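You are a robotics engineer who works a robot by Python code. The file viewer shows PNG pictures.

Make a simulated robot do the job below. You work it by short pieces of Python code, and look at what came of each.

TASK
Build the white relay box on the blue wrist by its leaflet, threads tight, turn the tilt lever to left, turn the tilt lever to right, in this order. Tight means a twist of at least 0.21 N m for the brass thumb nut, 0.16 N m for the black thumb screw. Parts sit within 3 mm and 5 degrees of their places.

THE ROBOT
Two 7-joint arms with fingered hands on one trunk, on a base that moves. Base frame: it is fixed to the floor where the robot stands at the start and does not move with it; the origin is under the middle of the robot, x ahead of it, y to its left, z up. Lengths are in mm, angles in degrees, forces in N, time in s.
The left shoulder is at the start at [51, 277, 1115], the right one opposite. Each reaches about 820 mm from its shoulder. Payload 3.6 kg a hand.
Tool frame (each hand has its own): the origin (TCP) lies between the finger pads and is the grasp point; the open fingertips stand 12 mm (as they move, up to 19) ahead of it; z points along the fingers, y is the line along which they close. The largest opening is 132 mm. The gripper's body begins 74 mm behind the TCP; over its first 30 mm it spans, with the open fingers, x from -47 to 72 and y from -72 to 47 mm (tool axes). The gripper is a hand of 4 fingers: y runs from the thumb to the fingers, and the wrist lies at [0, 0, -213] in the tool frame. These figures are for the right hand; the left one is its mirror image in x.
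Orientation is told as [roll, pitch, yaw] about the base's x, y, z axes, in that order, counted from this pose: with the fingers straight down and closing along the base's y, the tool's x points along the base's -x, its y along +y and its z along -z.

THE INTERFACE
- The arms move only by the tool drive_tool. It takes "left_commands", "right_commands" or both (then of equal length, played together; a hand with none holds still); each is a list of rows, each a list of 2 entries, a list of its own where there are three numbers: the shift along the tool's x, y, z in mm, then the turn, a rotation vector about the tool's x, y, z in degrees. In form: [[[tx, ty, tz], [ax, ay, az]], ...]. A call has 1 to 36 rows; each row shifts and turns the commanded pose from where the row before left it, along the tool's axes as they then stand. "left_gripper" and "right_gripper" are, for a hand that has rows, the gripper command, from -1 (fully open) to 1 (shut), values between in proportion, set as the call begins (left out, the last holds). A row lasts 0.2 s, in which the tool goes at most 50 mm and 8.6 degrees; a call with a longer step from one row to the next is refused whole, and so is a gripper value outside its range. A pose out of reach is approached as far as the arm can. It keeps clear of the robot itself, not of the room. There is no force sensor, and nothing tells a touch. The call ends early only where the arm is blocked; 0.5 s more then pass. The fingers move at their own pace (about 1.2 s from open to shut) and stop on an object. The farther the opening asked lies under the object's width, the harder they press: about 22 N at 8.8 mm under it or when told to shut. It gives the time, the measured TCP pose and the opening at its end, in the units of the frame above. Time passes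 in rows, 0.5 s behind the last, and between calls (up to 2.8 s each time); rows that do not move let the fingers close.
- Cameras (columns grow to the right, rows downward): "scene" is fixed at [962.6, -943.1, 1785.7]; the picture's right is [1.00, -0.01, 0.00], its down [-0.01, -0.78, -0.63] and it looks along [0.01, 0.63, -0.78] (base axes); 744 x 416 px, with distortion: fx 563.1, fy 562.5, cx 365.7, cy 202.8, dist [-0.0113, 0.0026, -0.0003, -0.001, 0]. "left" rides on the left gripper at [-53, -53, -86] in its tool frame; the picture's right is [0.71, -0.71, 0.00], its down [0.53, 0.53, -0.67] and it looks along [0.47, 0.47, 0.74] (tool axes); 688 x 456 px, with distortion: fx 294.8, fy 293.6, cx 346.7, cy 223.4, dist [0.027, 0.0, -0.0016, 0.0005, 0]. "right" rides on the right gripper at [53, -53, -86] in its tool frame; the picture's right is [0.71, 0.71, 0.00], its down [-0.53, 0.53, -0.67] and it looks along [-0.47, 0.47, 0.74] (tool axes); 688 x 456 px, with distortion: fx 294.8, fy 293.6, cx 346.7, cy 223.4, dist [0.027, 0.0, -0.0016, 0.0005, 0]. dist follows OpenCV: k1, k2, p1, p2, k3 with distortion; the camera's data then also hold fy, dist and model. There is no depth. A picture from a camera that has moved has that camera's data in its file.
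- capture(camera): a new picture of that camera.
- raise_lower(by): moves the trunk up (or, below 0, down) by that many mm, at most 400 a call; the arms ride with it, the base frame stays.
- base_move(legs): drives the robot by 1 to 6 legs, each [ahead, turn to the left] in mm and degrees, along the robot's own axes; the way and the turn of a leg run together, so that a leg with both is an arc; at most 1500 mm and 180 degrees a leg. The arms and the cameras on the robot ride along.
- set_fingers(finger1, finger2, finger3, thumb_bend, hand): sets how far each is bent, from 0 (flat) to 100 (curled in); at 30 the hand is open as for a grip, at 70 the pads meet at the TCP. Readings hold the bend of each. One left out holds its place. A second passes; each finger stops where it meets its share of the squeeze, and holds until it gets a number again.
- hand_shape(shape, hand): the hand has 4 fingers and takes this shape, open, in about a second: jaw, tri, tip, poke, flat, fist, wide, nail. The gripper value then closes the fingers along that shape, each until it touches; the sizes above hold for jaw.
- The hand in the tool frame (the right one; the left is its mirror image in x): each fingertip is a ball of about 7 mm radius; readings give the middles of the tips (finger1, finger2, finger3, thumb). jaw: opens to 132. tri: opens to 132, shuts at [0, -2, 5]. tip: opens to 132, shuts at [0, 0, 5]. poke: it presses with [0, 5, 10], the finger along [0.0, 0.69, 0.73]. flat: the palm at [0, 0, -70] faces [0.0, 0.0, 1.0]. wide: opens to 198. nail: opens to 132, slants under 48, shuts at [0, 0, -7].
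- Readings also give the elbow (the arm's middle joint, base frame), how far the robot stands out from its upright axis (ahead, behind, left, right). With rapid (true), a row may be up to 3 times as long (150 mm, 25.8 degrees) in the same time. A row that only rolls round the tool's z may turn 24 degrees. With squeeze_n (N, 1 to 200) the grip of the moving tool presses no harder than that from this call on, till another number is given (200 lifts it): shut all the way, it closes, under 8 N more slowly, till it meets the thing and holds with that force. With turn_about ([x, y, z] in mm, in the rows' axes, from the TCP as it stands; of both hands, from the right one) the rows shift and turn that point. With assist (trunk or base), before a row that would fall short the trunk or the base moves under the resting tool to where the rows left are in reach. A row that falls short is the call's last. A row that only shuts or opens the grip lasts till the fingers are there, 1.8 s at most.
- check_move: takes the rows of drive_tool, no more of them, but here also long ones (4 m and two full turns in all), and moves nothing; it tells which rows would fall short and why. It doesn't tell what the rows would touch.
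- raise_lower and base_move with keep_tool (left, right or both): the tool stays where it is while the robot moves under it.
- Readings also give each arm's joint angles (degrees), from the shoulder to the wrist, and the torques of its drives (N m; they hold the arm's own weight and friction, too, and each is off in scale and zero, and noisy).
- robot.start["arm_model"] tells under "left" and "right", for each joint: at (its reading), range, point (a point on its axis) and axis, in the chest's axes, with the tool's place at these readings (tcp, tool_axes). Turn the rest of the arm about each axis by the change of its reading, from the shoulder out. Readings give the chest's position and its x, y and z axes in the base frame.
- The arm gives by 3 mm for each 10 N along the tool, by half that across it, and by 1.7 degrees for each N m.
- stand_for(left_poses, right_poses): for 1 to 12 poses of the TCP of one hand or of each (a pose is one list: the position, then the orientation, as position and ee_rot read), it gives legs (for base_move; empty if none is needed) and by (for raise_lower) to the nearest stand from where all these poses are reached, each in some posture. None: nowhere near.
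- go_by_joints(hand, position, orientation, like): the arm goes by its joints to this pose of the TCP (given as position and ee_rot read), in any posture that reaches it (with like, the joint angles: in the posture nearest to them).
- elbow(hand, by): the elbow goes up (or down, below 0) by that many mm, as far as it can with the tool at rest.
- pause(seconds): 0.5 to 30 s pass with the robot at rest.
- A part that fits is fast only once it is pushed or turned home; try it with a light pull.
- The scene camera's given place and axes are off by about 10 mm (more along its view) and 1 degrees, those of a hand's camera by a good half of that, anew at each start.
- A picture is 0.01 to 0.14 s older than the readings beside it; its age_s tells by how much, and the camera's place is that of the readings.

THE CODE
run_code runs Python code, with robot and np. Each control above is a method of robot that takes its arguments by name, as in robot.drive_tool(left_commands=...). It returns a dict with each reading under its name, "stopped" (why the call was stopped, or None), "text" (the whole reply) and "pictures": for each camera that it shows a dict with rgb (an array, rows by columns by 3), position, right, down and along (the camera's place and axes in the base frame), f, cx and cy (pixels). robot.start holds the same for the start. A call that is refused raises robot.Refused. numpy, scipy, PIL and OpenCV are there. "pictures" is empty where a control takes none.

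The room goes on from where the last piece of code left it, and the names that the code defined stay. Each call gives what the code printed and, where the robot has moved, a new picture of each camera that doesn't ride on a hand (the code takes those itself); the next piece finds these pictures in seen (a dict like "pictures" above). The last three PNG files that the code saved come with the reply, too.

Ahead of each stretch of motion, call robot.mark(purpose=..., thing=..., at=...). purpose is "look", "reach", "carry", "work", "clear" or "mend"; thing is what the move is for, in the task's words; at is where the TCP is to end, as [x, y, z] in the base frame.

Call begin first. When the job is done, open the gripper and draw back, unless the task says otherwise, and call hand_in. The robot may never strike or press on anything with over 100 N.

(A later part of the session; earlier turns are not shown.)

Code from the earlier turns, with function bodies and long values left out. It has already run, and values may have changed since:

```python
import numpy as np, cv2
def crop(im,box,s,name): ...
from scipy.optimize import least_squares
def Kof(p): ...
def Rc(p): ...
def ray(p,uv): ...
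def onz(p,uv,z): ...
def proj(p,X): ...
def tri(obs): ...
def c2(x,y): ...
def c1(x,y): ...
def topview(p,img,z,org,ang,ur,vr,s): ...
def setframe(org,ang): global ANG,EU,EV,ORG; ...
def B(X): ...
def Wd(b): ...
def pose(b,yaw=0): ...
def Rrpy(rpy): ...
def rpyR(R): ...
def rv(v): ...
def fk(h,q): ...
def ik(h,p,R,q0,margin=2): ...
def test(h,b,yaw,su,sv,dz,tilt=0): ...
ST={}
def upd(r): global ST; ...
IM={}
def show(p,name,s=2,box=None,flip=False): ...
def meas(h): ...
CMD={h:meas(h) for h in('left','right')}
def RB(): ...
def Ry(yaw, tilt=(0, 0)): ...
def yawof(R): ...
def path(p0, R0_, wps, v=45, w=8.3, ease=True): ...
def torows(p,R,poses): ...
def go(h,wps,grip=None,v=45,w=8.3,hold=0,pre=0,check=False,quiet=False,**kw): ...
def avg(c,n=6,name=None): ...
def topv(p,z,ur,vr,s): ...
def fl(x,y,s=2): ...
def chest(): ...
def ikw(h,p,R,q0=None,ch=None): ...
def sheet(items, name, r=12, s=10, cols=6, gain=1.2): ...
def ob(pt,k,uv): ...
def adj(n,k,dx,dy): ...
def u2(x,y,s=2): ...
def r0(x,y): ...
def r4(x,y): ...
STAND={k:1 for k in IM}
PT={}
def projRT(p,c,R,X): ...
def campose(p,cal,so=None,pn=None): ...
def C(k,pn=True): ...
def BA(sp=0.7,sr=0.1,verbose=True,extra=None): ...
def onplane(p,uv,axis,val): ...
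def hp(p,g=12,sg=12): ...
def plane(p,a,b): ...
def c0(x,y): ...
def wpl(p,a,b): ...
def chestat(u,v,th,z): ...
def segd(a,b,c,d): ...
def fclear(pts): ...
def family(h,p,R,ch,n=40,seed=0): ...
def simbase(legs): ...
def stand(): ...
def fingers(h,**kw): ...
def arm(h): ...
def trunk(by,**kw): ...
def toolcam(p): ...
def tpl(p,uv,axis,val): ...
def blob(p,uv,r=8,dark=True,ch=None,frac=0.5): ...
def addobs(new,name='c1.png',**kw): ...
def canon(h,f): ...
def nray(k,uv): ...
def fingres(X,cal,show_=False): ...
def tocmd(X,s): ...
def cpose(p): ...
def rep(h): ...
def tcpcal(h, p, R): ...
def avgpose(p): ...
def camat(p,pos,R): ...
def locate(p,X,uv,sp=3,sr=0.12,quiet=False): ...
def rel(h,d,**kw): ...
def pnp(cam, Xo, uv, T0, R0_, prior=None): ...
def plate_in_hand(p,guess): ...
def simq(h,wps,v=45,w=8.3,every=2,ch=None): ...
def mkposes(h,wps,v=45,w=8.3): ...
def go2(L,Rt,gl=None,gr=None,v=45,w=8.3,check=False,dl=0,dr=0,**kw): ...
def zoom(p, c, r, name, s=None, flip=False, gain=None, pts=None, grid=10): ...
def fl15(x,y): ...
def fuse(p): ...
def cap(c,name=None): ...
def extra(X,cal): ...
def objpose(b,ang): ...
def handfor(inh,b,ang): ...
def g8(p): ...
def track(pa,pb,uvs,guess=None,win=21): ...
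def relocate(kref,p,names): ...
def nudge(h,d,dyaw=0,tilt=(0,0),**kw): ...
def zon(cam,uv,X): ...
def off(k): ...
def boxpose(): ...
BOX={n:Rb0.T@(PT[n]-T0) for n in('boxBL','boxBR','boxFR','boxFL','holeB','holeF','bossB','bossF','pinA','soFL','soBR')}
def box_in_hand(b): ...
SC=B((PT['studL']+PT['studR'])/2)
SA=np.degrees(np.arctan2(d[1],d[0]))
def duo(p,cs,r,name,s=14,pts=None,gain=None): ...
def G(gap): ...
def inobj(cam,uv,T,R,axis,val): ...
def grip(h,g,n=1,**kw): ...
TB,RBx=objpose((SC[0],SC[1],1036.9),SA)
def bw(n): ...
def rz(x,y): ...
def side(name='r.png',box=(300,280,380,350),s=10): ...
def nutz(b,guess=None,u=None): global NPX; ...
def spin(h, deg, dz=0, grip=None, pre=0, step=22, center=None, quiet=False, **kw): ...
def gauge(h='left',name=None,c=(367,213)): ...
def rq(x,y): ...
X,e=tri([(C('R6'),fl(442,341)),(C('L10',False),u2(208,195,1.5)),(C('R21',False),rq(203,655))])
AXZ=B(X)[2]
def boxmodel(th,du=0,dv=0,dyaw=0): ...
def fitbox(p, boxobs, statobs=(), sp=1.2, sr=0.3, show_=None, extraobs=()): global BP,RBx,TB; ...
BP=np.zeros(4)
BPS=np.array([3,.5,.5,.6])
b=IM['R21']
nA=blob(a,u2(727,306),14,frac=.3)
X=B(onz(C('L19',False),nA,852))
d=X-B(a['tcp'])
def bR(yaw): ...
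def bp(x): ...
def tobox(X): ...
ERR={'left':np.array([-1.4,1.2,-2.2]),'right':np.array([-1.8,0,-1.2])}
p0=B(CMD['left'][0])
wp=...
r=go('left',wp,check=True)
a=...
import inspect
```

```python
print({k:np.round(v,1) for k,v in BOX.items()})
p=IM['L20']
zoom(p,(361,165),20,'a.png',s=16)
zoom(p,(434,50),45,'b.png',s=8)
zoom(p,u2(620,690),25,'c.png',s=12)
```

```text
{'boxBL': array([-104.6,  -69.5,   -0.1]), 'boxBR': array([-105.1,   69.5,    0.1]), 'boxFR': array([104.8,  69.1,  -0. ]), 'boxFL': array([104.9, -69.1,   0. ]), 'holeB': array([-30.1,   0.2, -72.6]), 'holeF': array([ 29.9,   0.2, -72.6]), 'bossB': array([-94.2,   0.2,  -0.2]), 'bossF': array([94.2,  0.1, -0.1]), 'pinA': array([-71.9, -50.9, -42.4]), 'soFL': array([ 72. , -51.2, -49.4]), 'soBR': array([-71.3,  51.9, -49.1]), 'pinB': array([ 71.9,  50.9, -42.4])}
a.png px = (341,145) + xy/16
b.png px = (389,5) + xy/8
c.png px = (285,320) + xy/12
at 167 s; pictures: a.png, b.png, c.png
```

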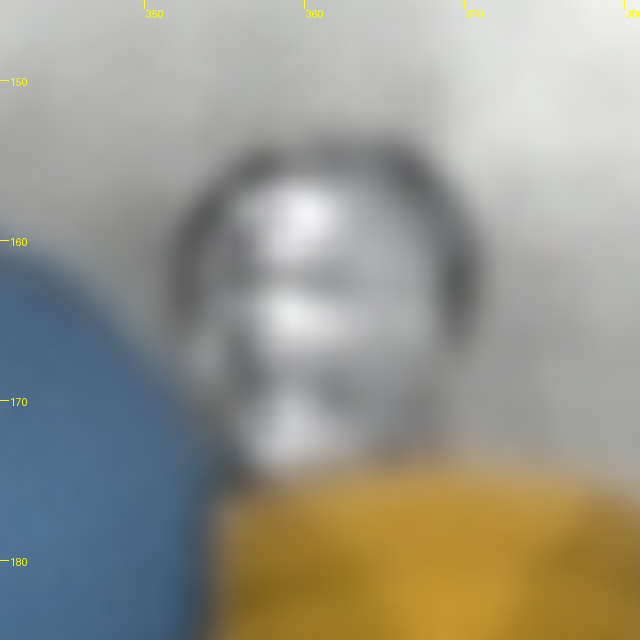

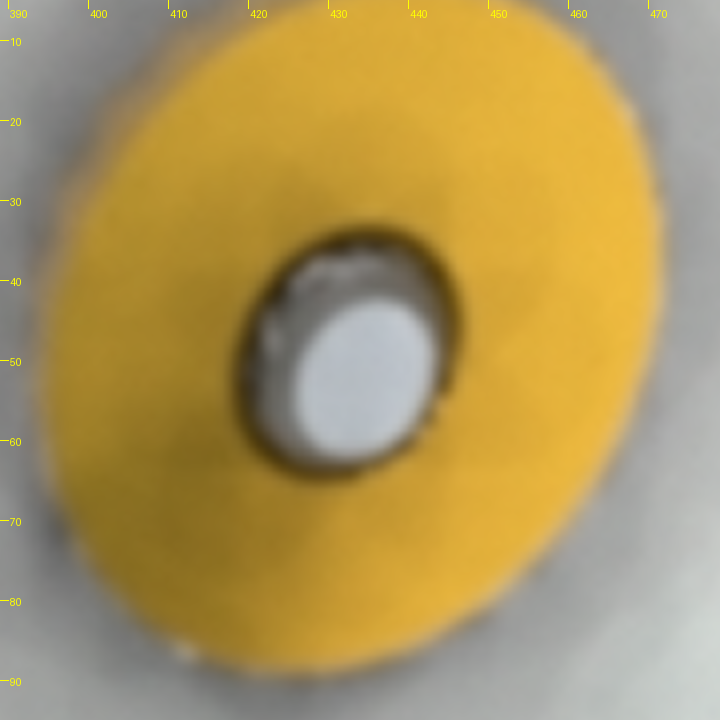

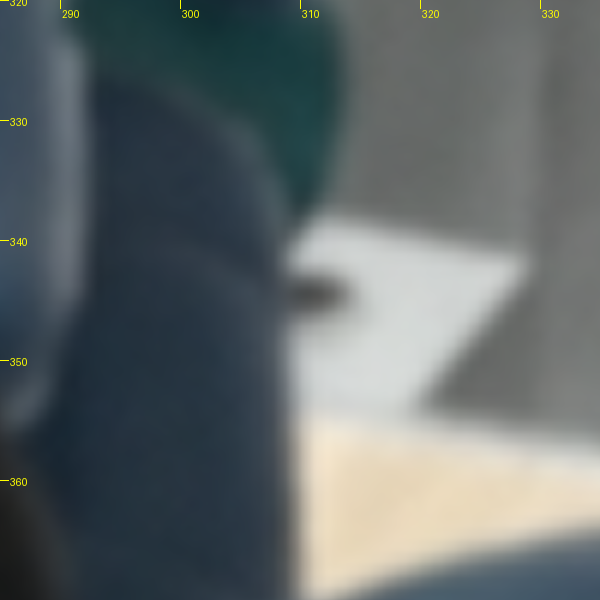

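```python
p=IM['L20'];BP0=BP.copy()
pos,R=fitbox(p,[('holeF',(361.4,162.4)),([-30,0.2,-54],(434.5,52.3)),('bossF',(310.0,344.5))])
print('hand in box',tobox(pos), 'cmd in box',tobox(CMD['left'][0]))
nt=tpl(p,(368.8,215.3),2,1.0);print('nut top in tool',nt)
print('nut top in box',tobox(pos+R@nt))
cm=camat(p,pos,R)
print('direct: stud foot in tool', R.T@(bw('holeF')-pos))
# rays
for zz in (-72.6,):
    print(inobj(cm,(361.4,162.4),TB,RBx,2,zz))
print('axis tilt',RBx.T@R[:,2])
```

```text
box tilt,du,dv,dyaw [-1.37  0.12  0.23  0.7 ] hand shift [-0.67  0.01  0.22] [ 0.18 -0.06 -0.05] res [ 0.6 -0.8 -0.2  0.2 -0.2  0.3]
hand in box [ 26.01  -0.36 -24.28] cmd in box [ 28.93  -1.35 -21.28]
nut top in tool [ 0.71 -0.26  1.  ]
nut top in box [ 26.06   0.39 -25.28]
direct: stud foot in tool [ 1.73  2.51 48.36]
[ 30.42   0.11 -72.6 ]
axis tilt [ 0.02 -0.   -1.  ]
at 167 s; pictures: none, as the robot has not moved
```

```python
print(BP0,BPS);print([k for k in IM if k.startswith('R')][-8:])
b=avg('right',4,'Rn2');show(b,'a.png',2,flip=True)
s=avg('scene',4);show(s,'b.png',2)
```

```text
[-2.47  0.    0.24  0.46] [3.  0.5 0.5 0.6]
['R14', 'R15', 'R16', 'R17', 'R18', 'R19', 'R20', 'R21']
at 167 s; pictures: a.png, b.png
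```

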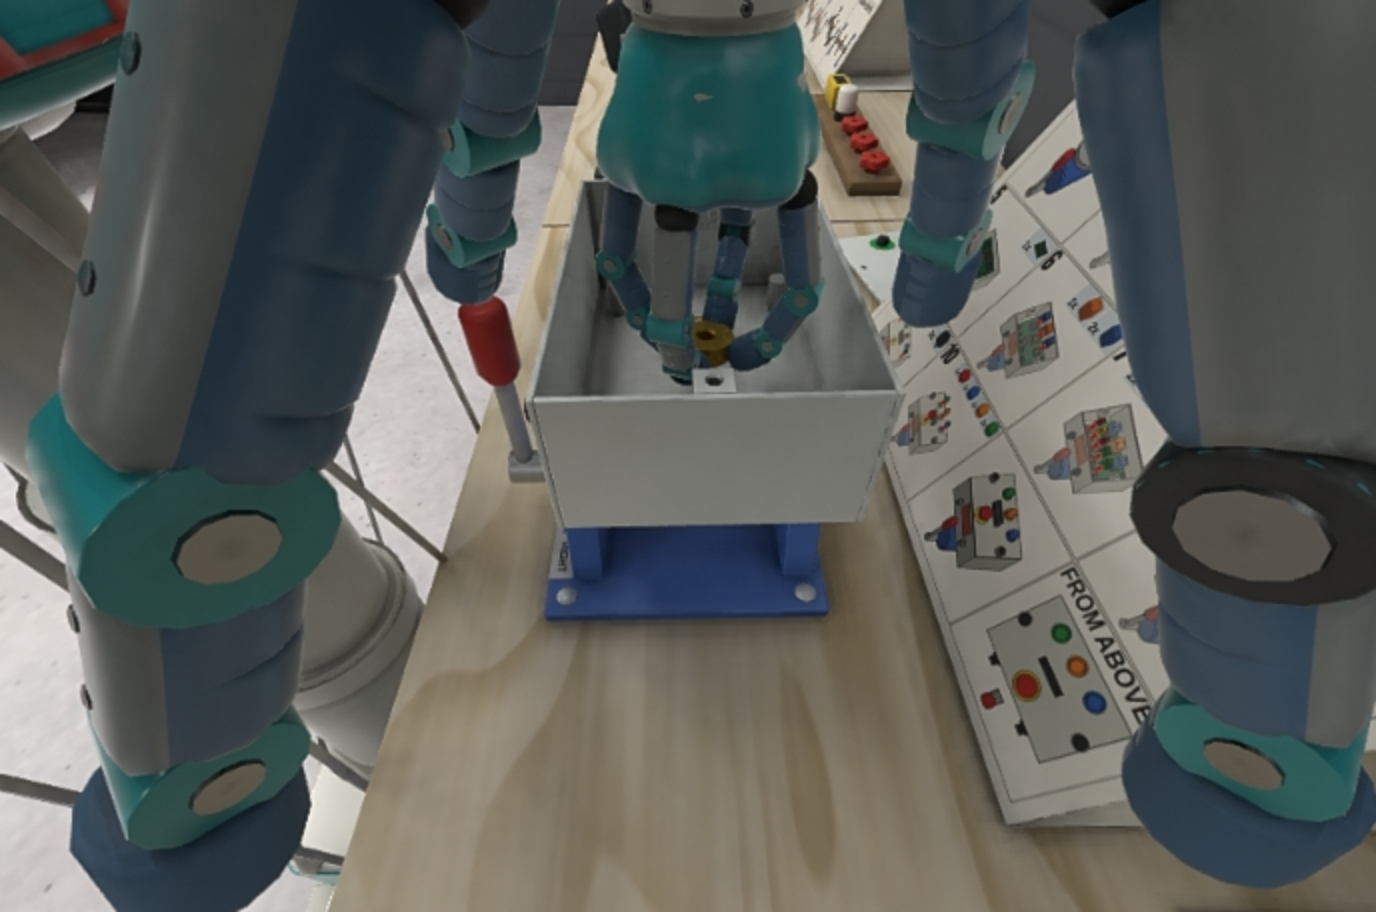

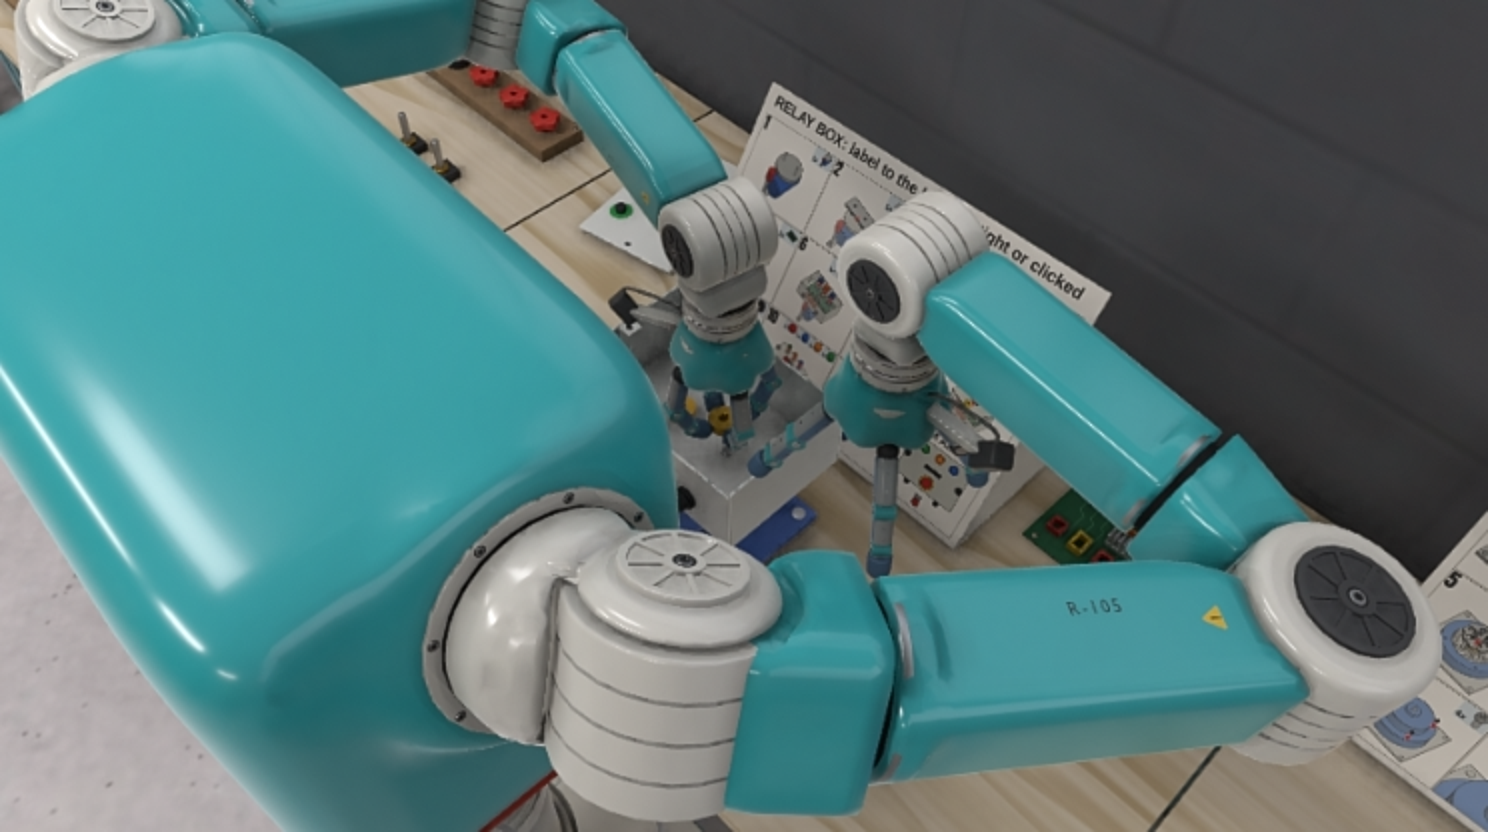

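```python
print([k for k in PT])
b=IM['Rn2']
cands={'boxFL':fl(527,400,2),'boxFR':fl(905,394,2),'bossF':fl(714,380,2),'s1':fl(567,596,2),'s2':fl(806,592,2)}
print(cands)
for k in ['R19','R20','R21']:
    print(k,B(IM[k]['tcp']).round(1),(track(b,IM[k],list(cands.values()))-np.array(list(cands.values()))).round(2).tolist())
print({k:(B(v).round(1)) for k,v in PT.items() if np.linalg.norm(B(v)-[0,0,830])<200})
```

```text
['pcbFL', 'pcbFR', 'pcbBL', 'pcbBR', 'boxBL', 'boxBR', 'boxFR', 'boxFL', 'holeB', 'holeF', 'bossB', 'bossF', 'footBR', 'wbBR', 'wbFR', 'leafTR', 'nutA', 'nutB', 'trayFLs', 'trayBRs', 'lidholeB', 'lidholeF', 'lidY', 'lidBlue', 'lidOr', 'studL', 'studR', 'wbFL', 'orTop', 'ph1', 'ph2', 'pFR', 'pBR', 'pBL', 'pinA', 'soFL', 'soBR', 'scrR', 'knob']
{'boxFL': (423.75, 255.25), 'boxFR': (234.75, 258.25), 'bossF': (330.25, 265.25), 's1': (403.75, 157.25), 's2': (284.25, 159.25)}
R19 [ 187.9   14.5 1110.6] [[-0.91, -4.9], [2.08, -2.76], [-0.99, -10.1], [0.0, -0.1], [0.05, -0.16]]
R20 [ 187.3   14.5 1111. ] [[-0.09, 0.17], [0.29, -0.04], [0.04, 0.39], [-0.04, -0.05], [0.08, -0.14]]
R21 [ 187.3   14.3 1111. ] [[-1.21, -0.54], [-0.42, -0.87], [-17.63, 32.66], [-0.53, -0.17], [-0.64, -0.57]]
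{'wbBR': array([ 58.7,  86.7, 830.6]), 'wbFR': array([ 63.5, -73.6, 830.5]), 'trayBRs': array([-173.4,   16.1,  838.5]), 'studL': array([-30.8,  13.1, 982.8]), 'studR': array([ 29.1,  14.9, 982.9]), 'wbFL': array([-60.3, -78.4, 830.5]), 'soFL': array([193.9, -32.1, 844.9])}
at 167 s; pictures: none, as the robot has not moved
```

```python
BP=BP0.copy();BPS=np.array([0.3,0.4,0.4,0.4]);TB,RBx=boxmodel(*BP)
p=IM['L20']
pos,R=fitbox(p,[('holeF',(361.4,162.4)),([-30,0.2,-54],(434.5,52.3)),('bossF',(310.0,344.5))],sp=2,sr=0.4)
nb=tobox(pos+R@nt);print('nut top in box',nb,'tilt',RBx.T@R[:,2])
nbot=tobox(pos+R@(nt+[0,0,14]));print('nut bottom',nbot)
cm=camat(p,pos,R);print(inobj(cm,(361.4,162.4),TB,RBx,2,-72.6))
```

```text
box tilt,du,dv,dyaw [-2.38  0.09  0.25  0.44] hand shift [-2.53 -0.38  1.44] [ 0.18 -0.09  0.04] res [ 0.5 -0.6 -0.2  0.1 -0.1  0.3]
nut top in box [ 26.39   0.17 -24.47] tilt [ 0. -0. -1.]
nut bottom [ 26.39   0.15 -38.47]
[ 30.31   0.13 -72.6 ]
at 167 s; pictures: none, as the robot has not moved
```

```python
def boxd(d): return RB().T@RBx@np.array(d,float)
r=rel('left',boxd([3.7,0,-11]),v=6)
p=avg('left',4,'L21');show(p,'a.png',2)
q=track(IM['L20'],p,[(434.5,52.3)],guess=proj(camat(p,*avgpose(p)),bw([-30,0.2,-54])));print(q,proj(camat(p,*avgpose(p)),[bw([-30,0.2,-54]),bw('holeF'),bw('bossF')]))
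zoom(p,(365,190),40,'b.png',s=8)
```

```text
left joints allow a turn about the tool's z of: [340.0, -30.0]
left B [  27.05   13.49 1002.93] yaw 160.1 err [-2.3  -0.63 -2.52] rot [-0.22 -0.04 -0.15] read [-2.  -0.3 -2.7] gap 28.7 q [  75.   19.  -86.  102. -107.   77.  169.]
[[448.63  46.99]] [[456.63  42.72]
 [370.25 164.82]
 [313.86 365.16]]
b.png px = (325,150) + xy/8
at 168 s; pictures: scene, a.png, b.png
```

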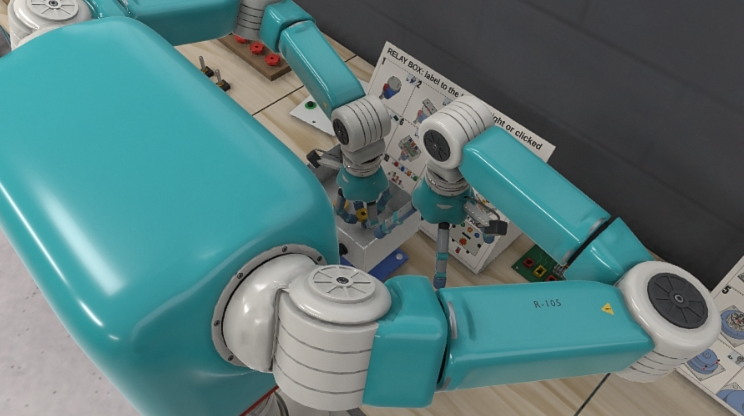

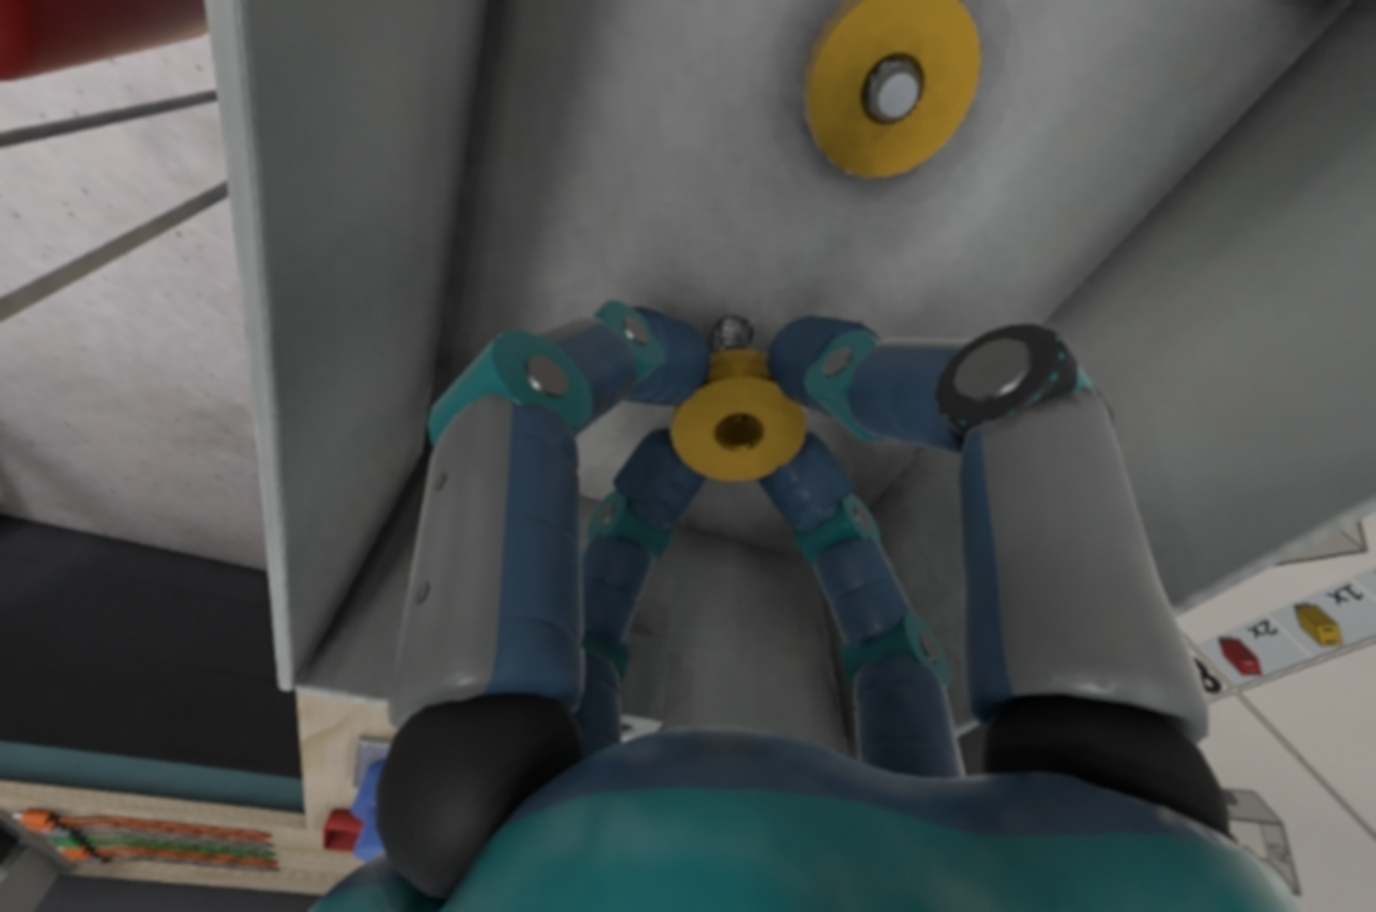

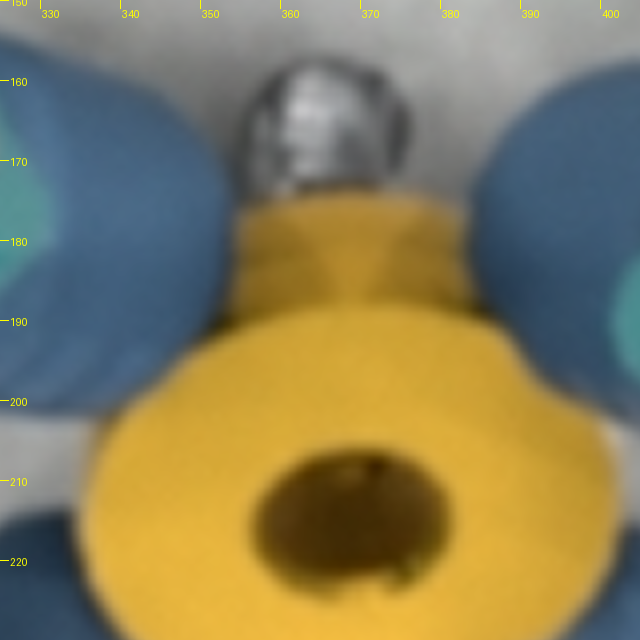

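```python
p=IM['L21']
pos,R=fitbox(p,[('holeF',(366.0,166.5)),([-30,0.2,-54],(448.7,46.9)),('boxFL',u2(281,690))],sp=2,sr=0.4)
nb=tobox(pos+R@nt);print('nut top in box',nb,'tilt',RBx.T@R[:,2])
cm=camat(p,pos,R);print(inobj(cm,(366.0,166.5),TB,RBx,2,-72.6), 'cmd',tobox(CMD['left'][0]))
```

```text
box tilt,du,dv,dyaw [-2.29  0.16  0.2   0.44] hand shift [-1.88  1.22  0.87] [-0.14  0.11 -0.03] res [ 0.2 -0.4 -0.1  0.1 -0.1  0.1]
nut top in box [ 30.43   0.3  -35.24] tilt [ 0.   -0.01 -1.  ]
[ 30.12   0.2  -72.6 ] cmd [ 34.61  -1.21 -32.76]
at 168 s; pictures: none, as the robot has not moved
```

```python
r=rel('left',boxd([-0.3,0,-9]),v=4)
p=avg('left',4,'L22');q=track(IM['L21'],p,[(368.8,215.3)]);print('nut moved px',q-[368.8,215.3])
if np.abs(q-[368.8,215.3]).max()<2.5:
    r=rel('left',boxd([0,0,-10.5]),v=4)
    p=avg('left',4,'L23');q=track(IM['L21'],p,[(368.8,215.3)],win=61);print('nut moved px',q-[368.8,215.3])
zoom(p,(367,205),45,'b.png',s=8);show(p,'a.png',2)
print(ST['left_joint torques'])
```

```text
left joints allow a turn about the tool's z of: [340.0, -30.0]
left B [ 27.15  14.34 993.82] yaw 160.1 err [-2.25  0.22 -2.62] rot [-0.21  0.01 -0.17] read [-0.7  0.1 -2.5] gap 28.5 q [  75.   19.  -86.  102. -107.   77.  169.]
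nut moved px [[-0.11 -0.21]]
left joints allow a turn about the tool's z of: [340.0, -30.0]
left B [ 26.61  14.15 984.49] yaw 160.1 err [-3.21  0.02 -1.45] rot [-0.16 -0.03 -0.15] read [-1.8  0.3 -1.8] gap 28.5 q [  74.   18.  -87.  101. -108.   76.  168.]
nut moved px [[-0.52 -0.26]]
b.png px = (322,160) + xy/8
[11.52, 2.88, 8.3, 0.77, -0.4, 0.01, -0.06]
at 170 s; pictures: scene, b.png, a.png
```

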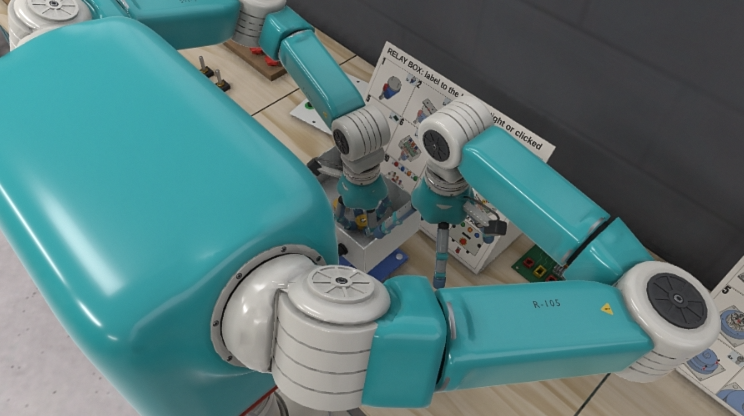

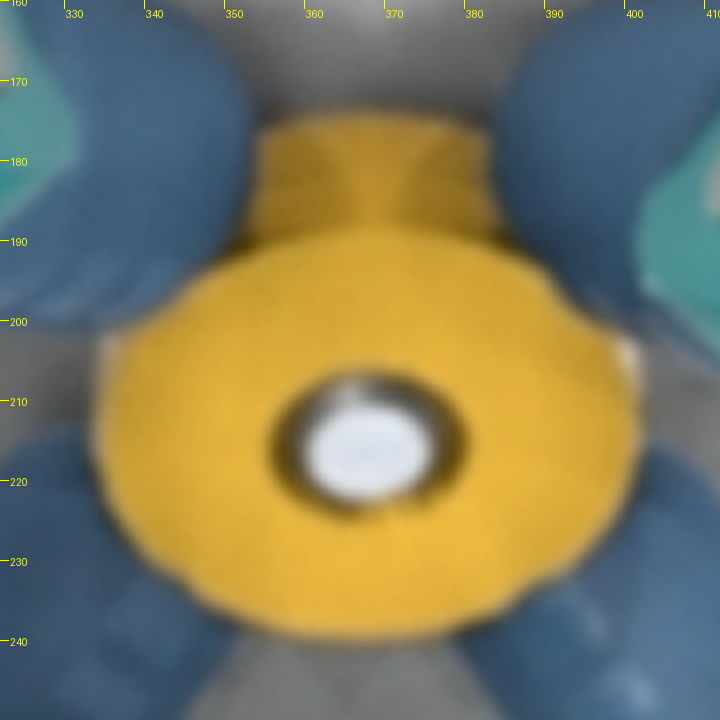

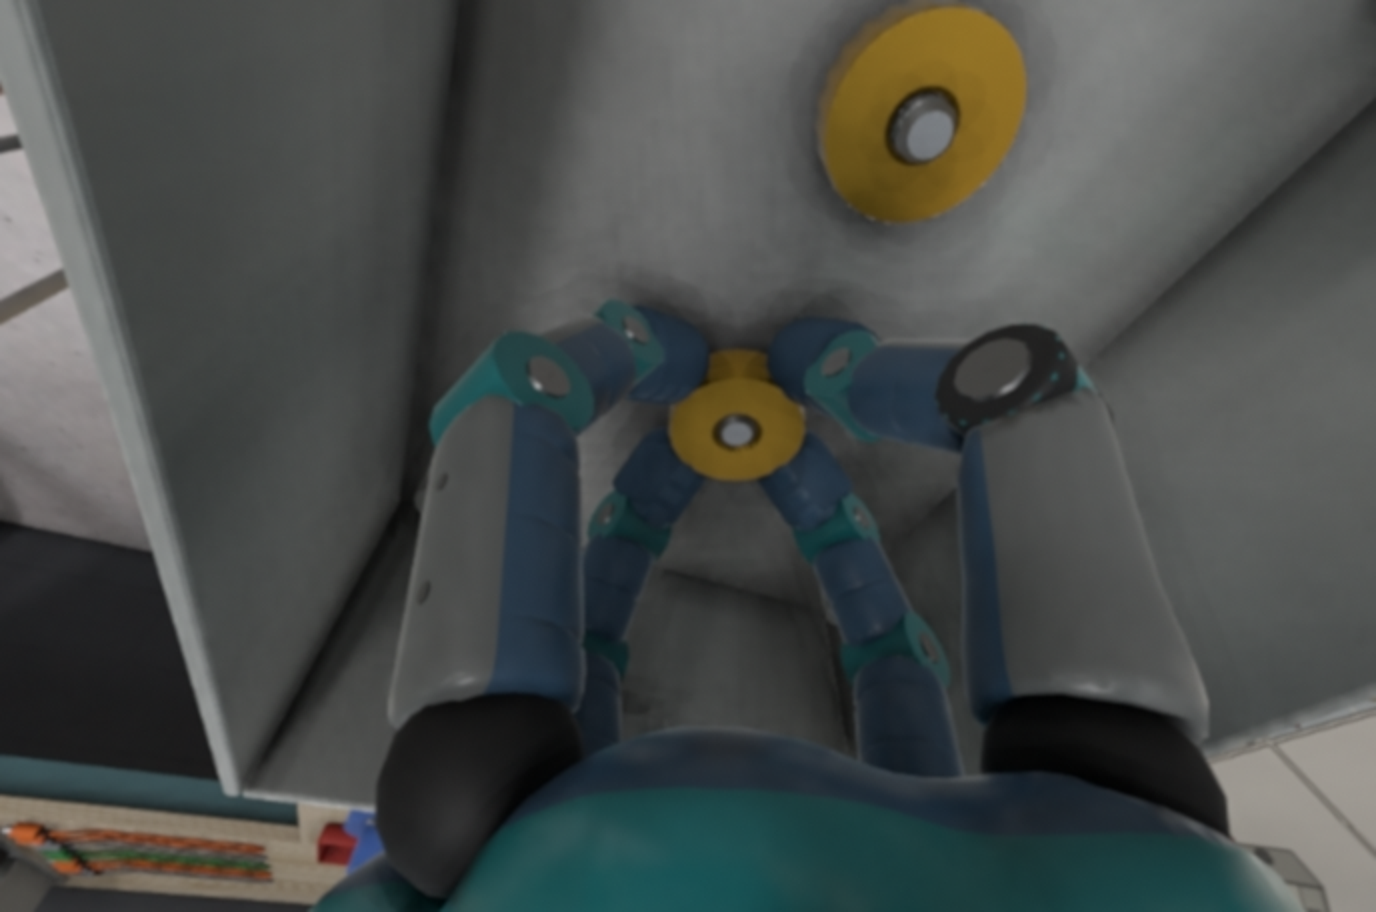

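```python
robot.mark(purpose='work',thing='brass thumb nut',at=[float(x) for x in CMD['left'][0]])
gauge()
r=spin('left',-315,-1.1,step=23)
g=gauge(name='b.png');print(ST['left_bend'],ST['left_fingertips'])
p=avg('left',3,'L24');show(p,'a.png',2)
```

```text
stud edge 222.5 nut edge 239.8 x 368.1 stud over nut 0.4 mm cmd z 985.9
left joints allow a turn about the tool's z of: [30.0, -350.0]
left B [ 27.37  14.46 982.89] yaw -154.8 err [-2.5   0.33 -1.96] rot [ 0.11  0.04 -0.01] read [-1.5  0.6 -1.9] gap 28.1 q [  94.   16. -106.  101.  -95.   55. -141.]
   torque [11.95, 3.84, 6.7, 0.11, -0.17, -0.08, -0.12] t 173.3
stud edge 224.2 nut edge 239.8 x 368.1 stud over nut 1.5 mm cmd z 984.8
b.png px = (322,168) + xy/8
[64.0, 64.0, 64.0, 62.0] [[-16.3, -0.6, 4.1], [0.7, 16.5, 4.1], [17.8, 0.2, 3.7], [-0.3, -17.6, 4.1]]
at 173 s; pictures: scene, b.png, a.png
```

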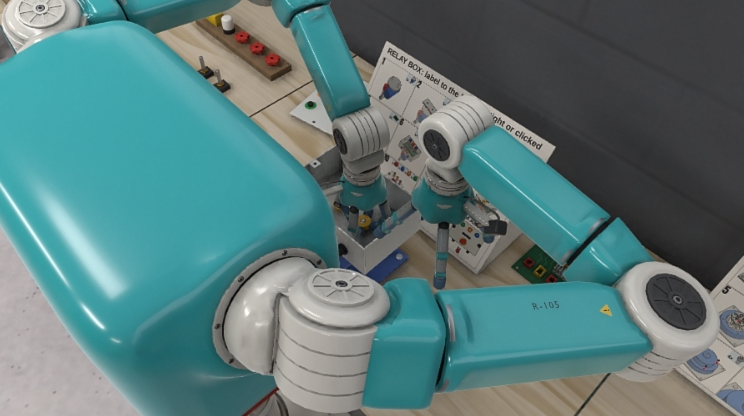

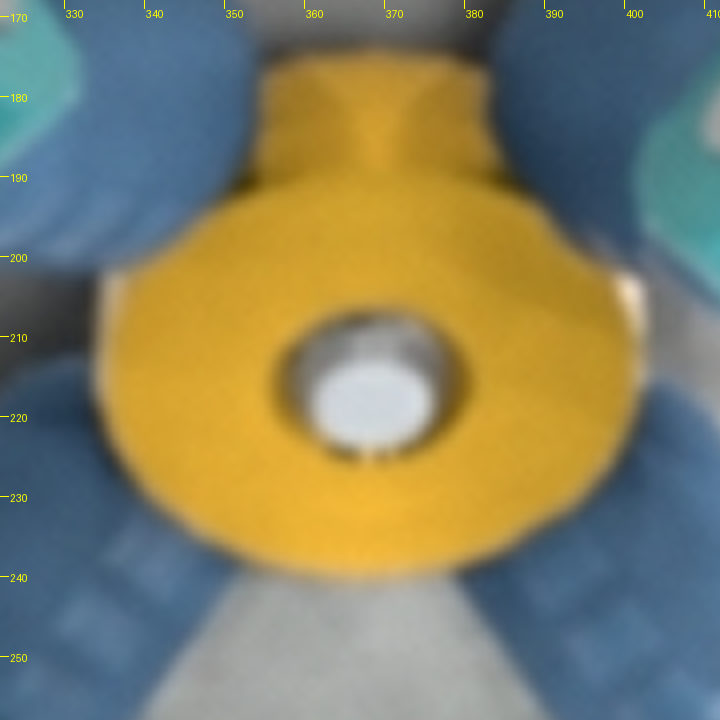

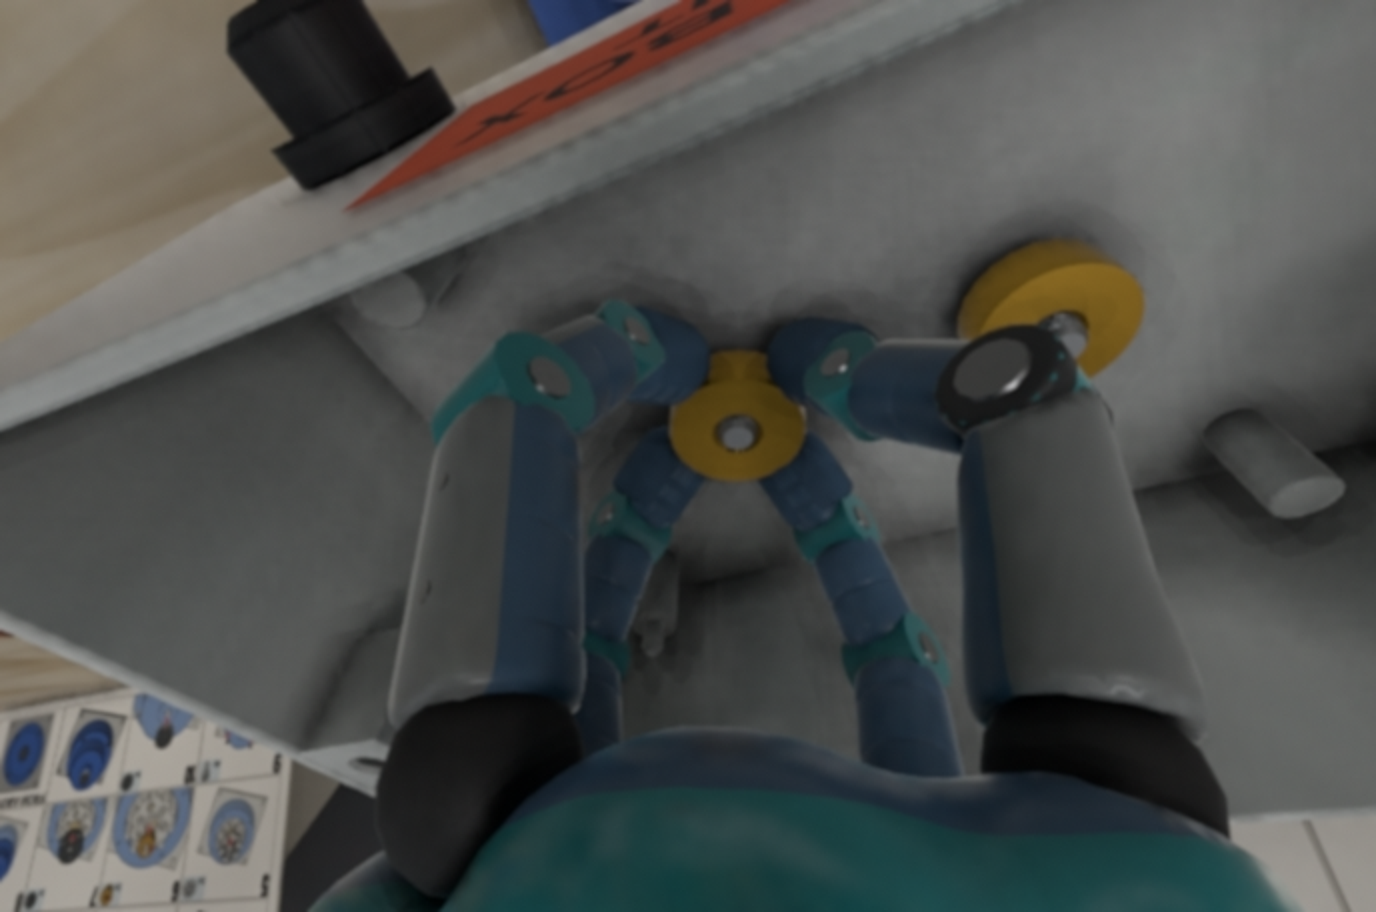

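```python
for i in range(2):
    r=spin('left',315,0,grip=G(31.8),pre=1,step=23)
    g0=gauge()
    r=spin('left',-315,-1.1,grip=G(20),pre=1,step=23,squeeze_n=15)
    g=gauge(name='b.png');print(ST['left_bend'],ST['left_fingertips'])
    if r.get('stopped') or ST['left_joint torques'][6]<-0.22 or g>3.6: break
p=avg('left',3,'L25');show(p,'a.png',2)
```

```text
left joints allow a turn about the tool's z of: [340.0, -30.0]
left B [ 27.57  14.9  981.22] yaw 160.4 err [-2.31  0.77 -3.63] rot [-0.22 -0.16  0.1 ] read [-2.   1.2 -3.7] gap 31.0 q [  76.   18.  -88.  101. -107.   74.  169.]
   torque [11.76, 1.33, 8.76, 1.1, 0.05, -0.06, -0.09] t 176.8
stud edge 225.2 nut edge 241.8 x 367.1 stud over nut 0.9 mm cmd z 984.8
left joints allow a turn about the tool's z of: [30.0, -350.0]
left B [ 27.36  14.67 980.83] yaw -154.8 err [-2.56  0.53 -2.92] rot [-0.42 -0.   -0.03] read [-2.   1.3 -2.6] gap 29.1 q [  93.   16. -105.  101.  -94.   55. -142.]
   torque [11.5, 4.12, 8.78, 0.18, 0.06, -0.09, -0.14] t 180.6
stud edge 227.5 nut edge 242.5 x 367.4 stud over nut 1.8 mm cmd z 983.7
b.png px = (322,168) + xy/8
[64.0, 65.0, 65.0, 61.0] [[-17.8, 0.8, 3.5], [-0.3, 16.9, 2.9], [16.7, 0.0, 2.7], [-0.1, -18.4, 3.5]]
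left joints allow a turn about the tool's z of: [340.0, -30.0]
left B [ 27.81  15.28 981.17] yaw 160.2 err [-2.11  1.14 -2.58] rot [-0.16 -0.05 -0.12] read [-1.5  1.6 -2.6] gap 30.6 q [  76.   18.  -89.  101. -107.   74.  169.]
   torque [11.25, 2.79, 7.84, 1.87, 0.14, -0.06, -0.12] t 184.6
stud edge 227.2 nut edge 243.5 x 365.9 stud over nut 1.0 mm cmd z 983.7
left joints allow a turn about the tool's z of: [30.0, -350.0]
left B [ 29.86  14.82 979.05] yaw -154.9 err [-0.11  0.69 -3.6 ] rot [-0.24  0.01 -0.12] read [ 0.1  0.7 -3.2] gap 23.2 q [  92.   16. -106.  100.  -95.   55. -142.]
   torque [11.2, 4.98, 5.87, 0.74, 0.32, 0.52, -0.17] t 188.1
stud edge 228.0 nut edge 242.8 x 366.4 stud over nut 1.9 mm cmd z 982.6
b.png px = (322,168) + xy/8
[66.0, 66.0, 66.0, 63.0] [[-15.6, 0.7, 4.1], [0.0, 14.4, 4.1], [13.7, -0.6, 3.5], [0.2, -14.9, 4.1]]
at 188 s; pictures: scene, b.png, a.png
```

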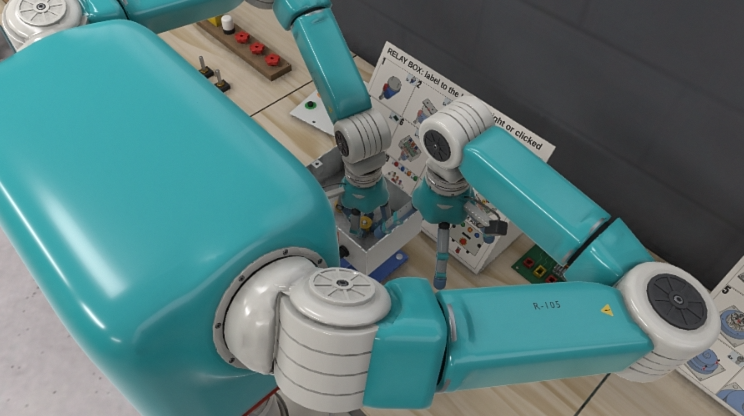

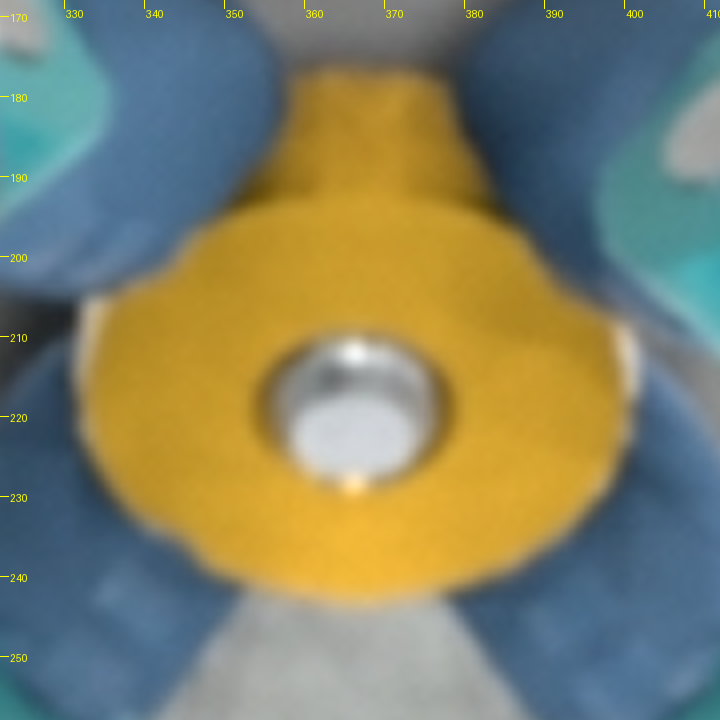

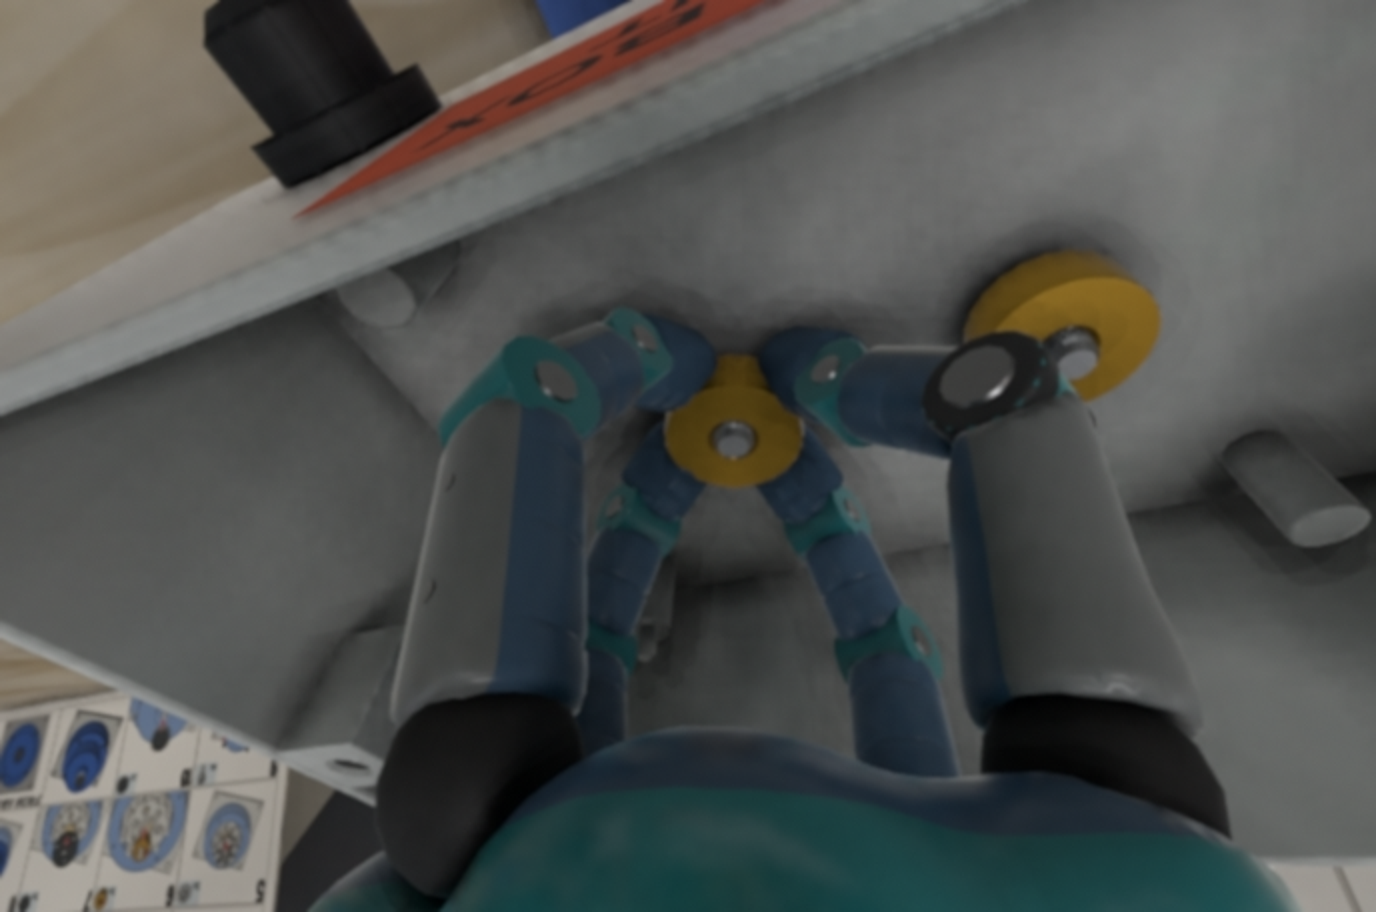

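```python
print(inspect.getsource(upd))
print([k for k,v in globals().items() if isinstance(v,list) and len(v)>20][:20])
print([k for k in IM if k.startswith('L')])
p=IM['L25'];zoom(p,(532,165),55,'a.png',s=7)
b=avg('right',4,'Rn3');show(b,'b.png',2,flip=True)
print((track(IM['Rn2'],b,list(cands.values()))-np.array(list(cands.values()))).round(2).tolist())
print(r['text'])
```

```text
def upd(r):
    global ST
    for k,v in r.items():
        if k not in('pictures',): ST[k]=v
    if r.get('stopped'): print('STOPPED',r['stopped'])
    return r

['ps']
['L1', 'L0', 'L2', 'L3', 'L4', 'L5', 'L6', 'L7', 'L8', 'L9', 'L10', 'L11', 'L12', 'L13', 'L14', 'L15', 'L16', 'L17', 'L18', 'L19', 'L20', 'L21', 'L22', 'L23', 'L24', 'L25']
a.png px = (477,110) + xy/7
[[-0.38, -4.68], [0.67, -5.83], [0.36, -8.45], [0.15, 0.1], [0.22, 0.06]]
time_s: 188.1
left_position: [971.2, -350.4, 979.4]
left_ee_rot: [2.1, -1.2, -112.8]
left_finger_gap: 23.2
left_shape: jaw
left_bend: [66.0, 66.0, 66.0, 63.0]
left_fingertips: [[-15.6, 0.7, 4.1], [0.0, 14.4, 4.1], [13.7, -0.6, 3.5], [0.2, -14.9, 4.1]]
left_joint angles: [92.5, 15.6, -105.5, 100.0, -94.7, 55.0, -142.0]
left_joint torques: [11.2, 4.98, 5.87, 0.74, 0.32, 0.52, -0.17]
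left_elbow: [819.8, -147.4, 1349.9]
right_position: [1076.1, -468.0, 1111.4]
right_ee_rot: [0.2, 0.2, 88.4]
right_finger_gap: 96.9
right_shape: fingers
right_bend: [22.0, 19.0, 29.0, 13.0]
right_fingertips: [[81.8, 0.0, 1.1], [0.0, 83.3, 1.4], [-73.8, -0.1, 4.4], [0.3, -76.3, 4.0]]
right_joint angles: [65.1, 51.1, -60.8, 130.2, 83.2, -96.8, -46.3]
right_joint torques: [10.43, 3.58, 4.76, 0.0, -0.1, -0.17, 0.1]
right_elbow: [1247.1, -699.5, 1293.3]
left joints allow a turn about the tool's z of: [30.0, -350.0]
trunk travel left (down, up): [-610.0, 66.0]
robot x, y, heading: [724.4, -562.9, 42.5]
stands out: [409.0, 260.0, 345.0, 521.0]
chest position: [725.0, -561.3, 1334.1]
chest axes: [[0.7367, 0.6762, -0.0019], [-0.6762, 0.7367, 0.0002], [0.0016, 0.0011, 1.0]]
at 188 s; pictures: a.png, b.png
```

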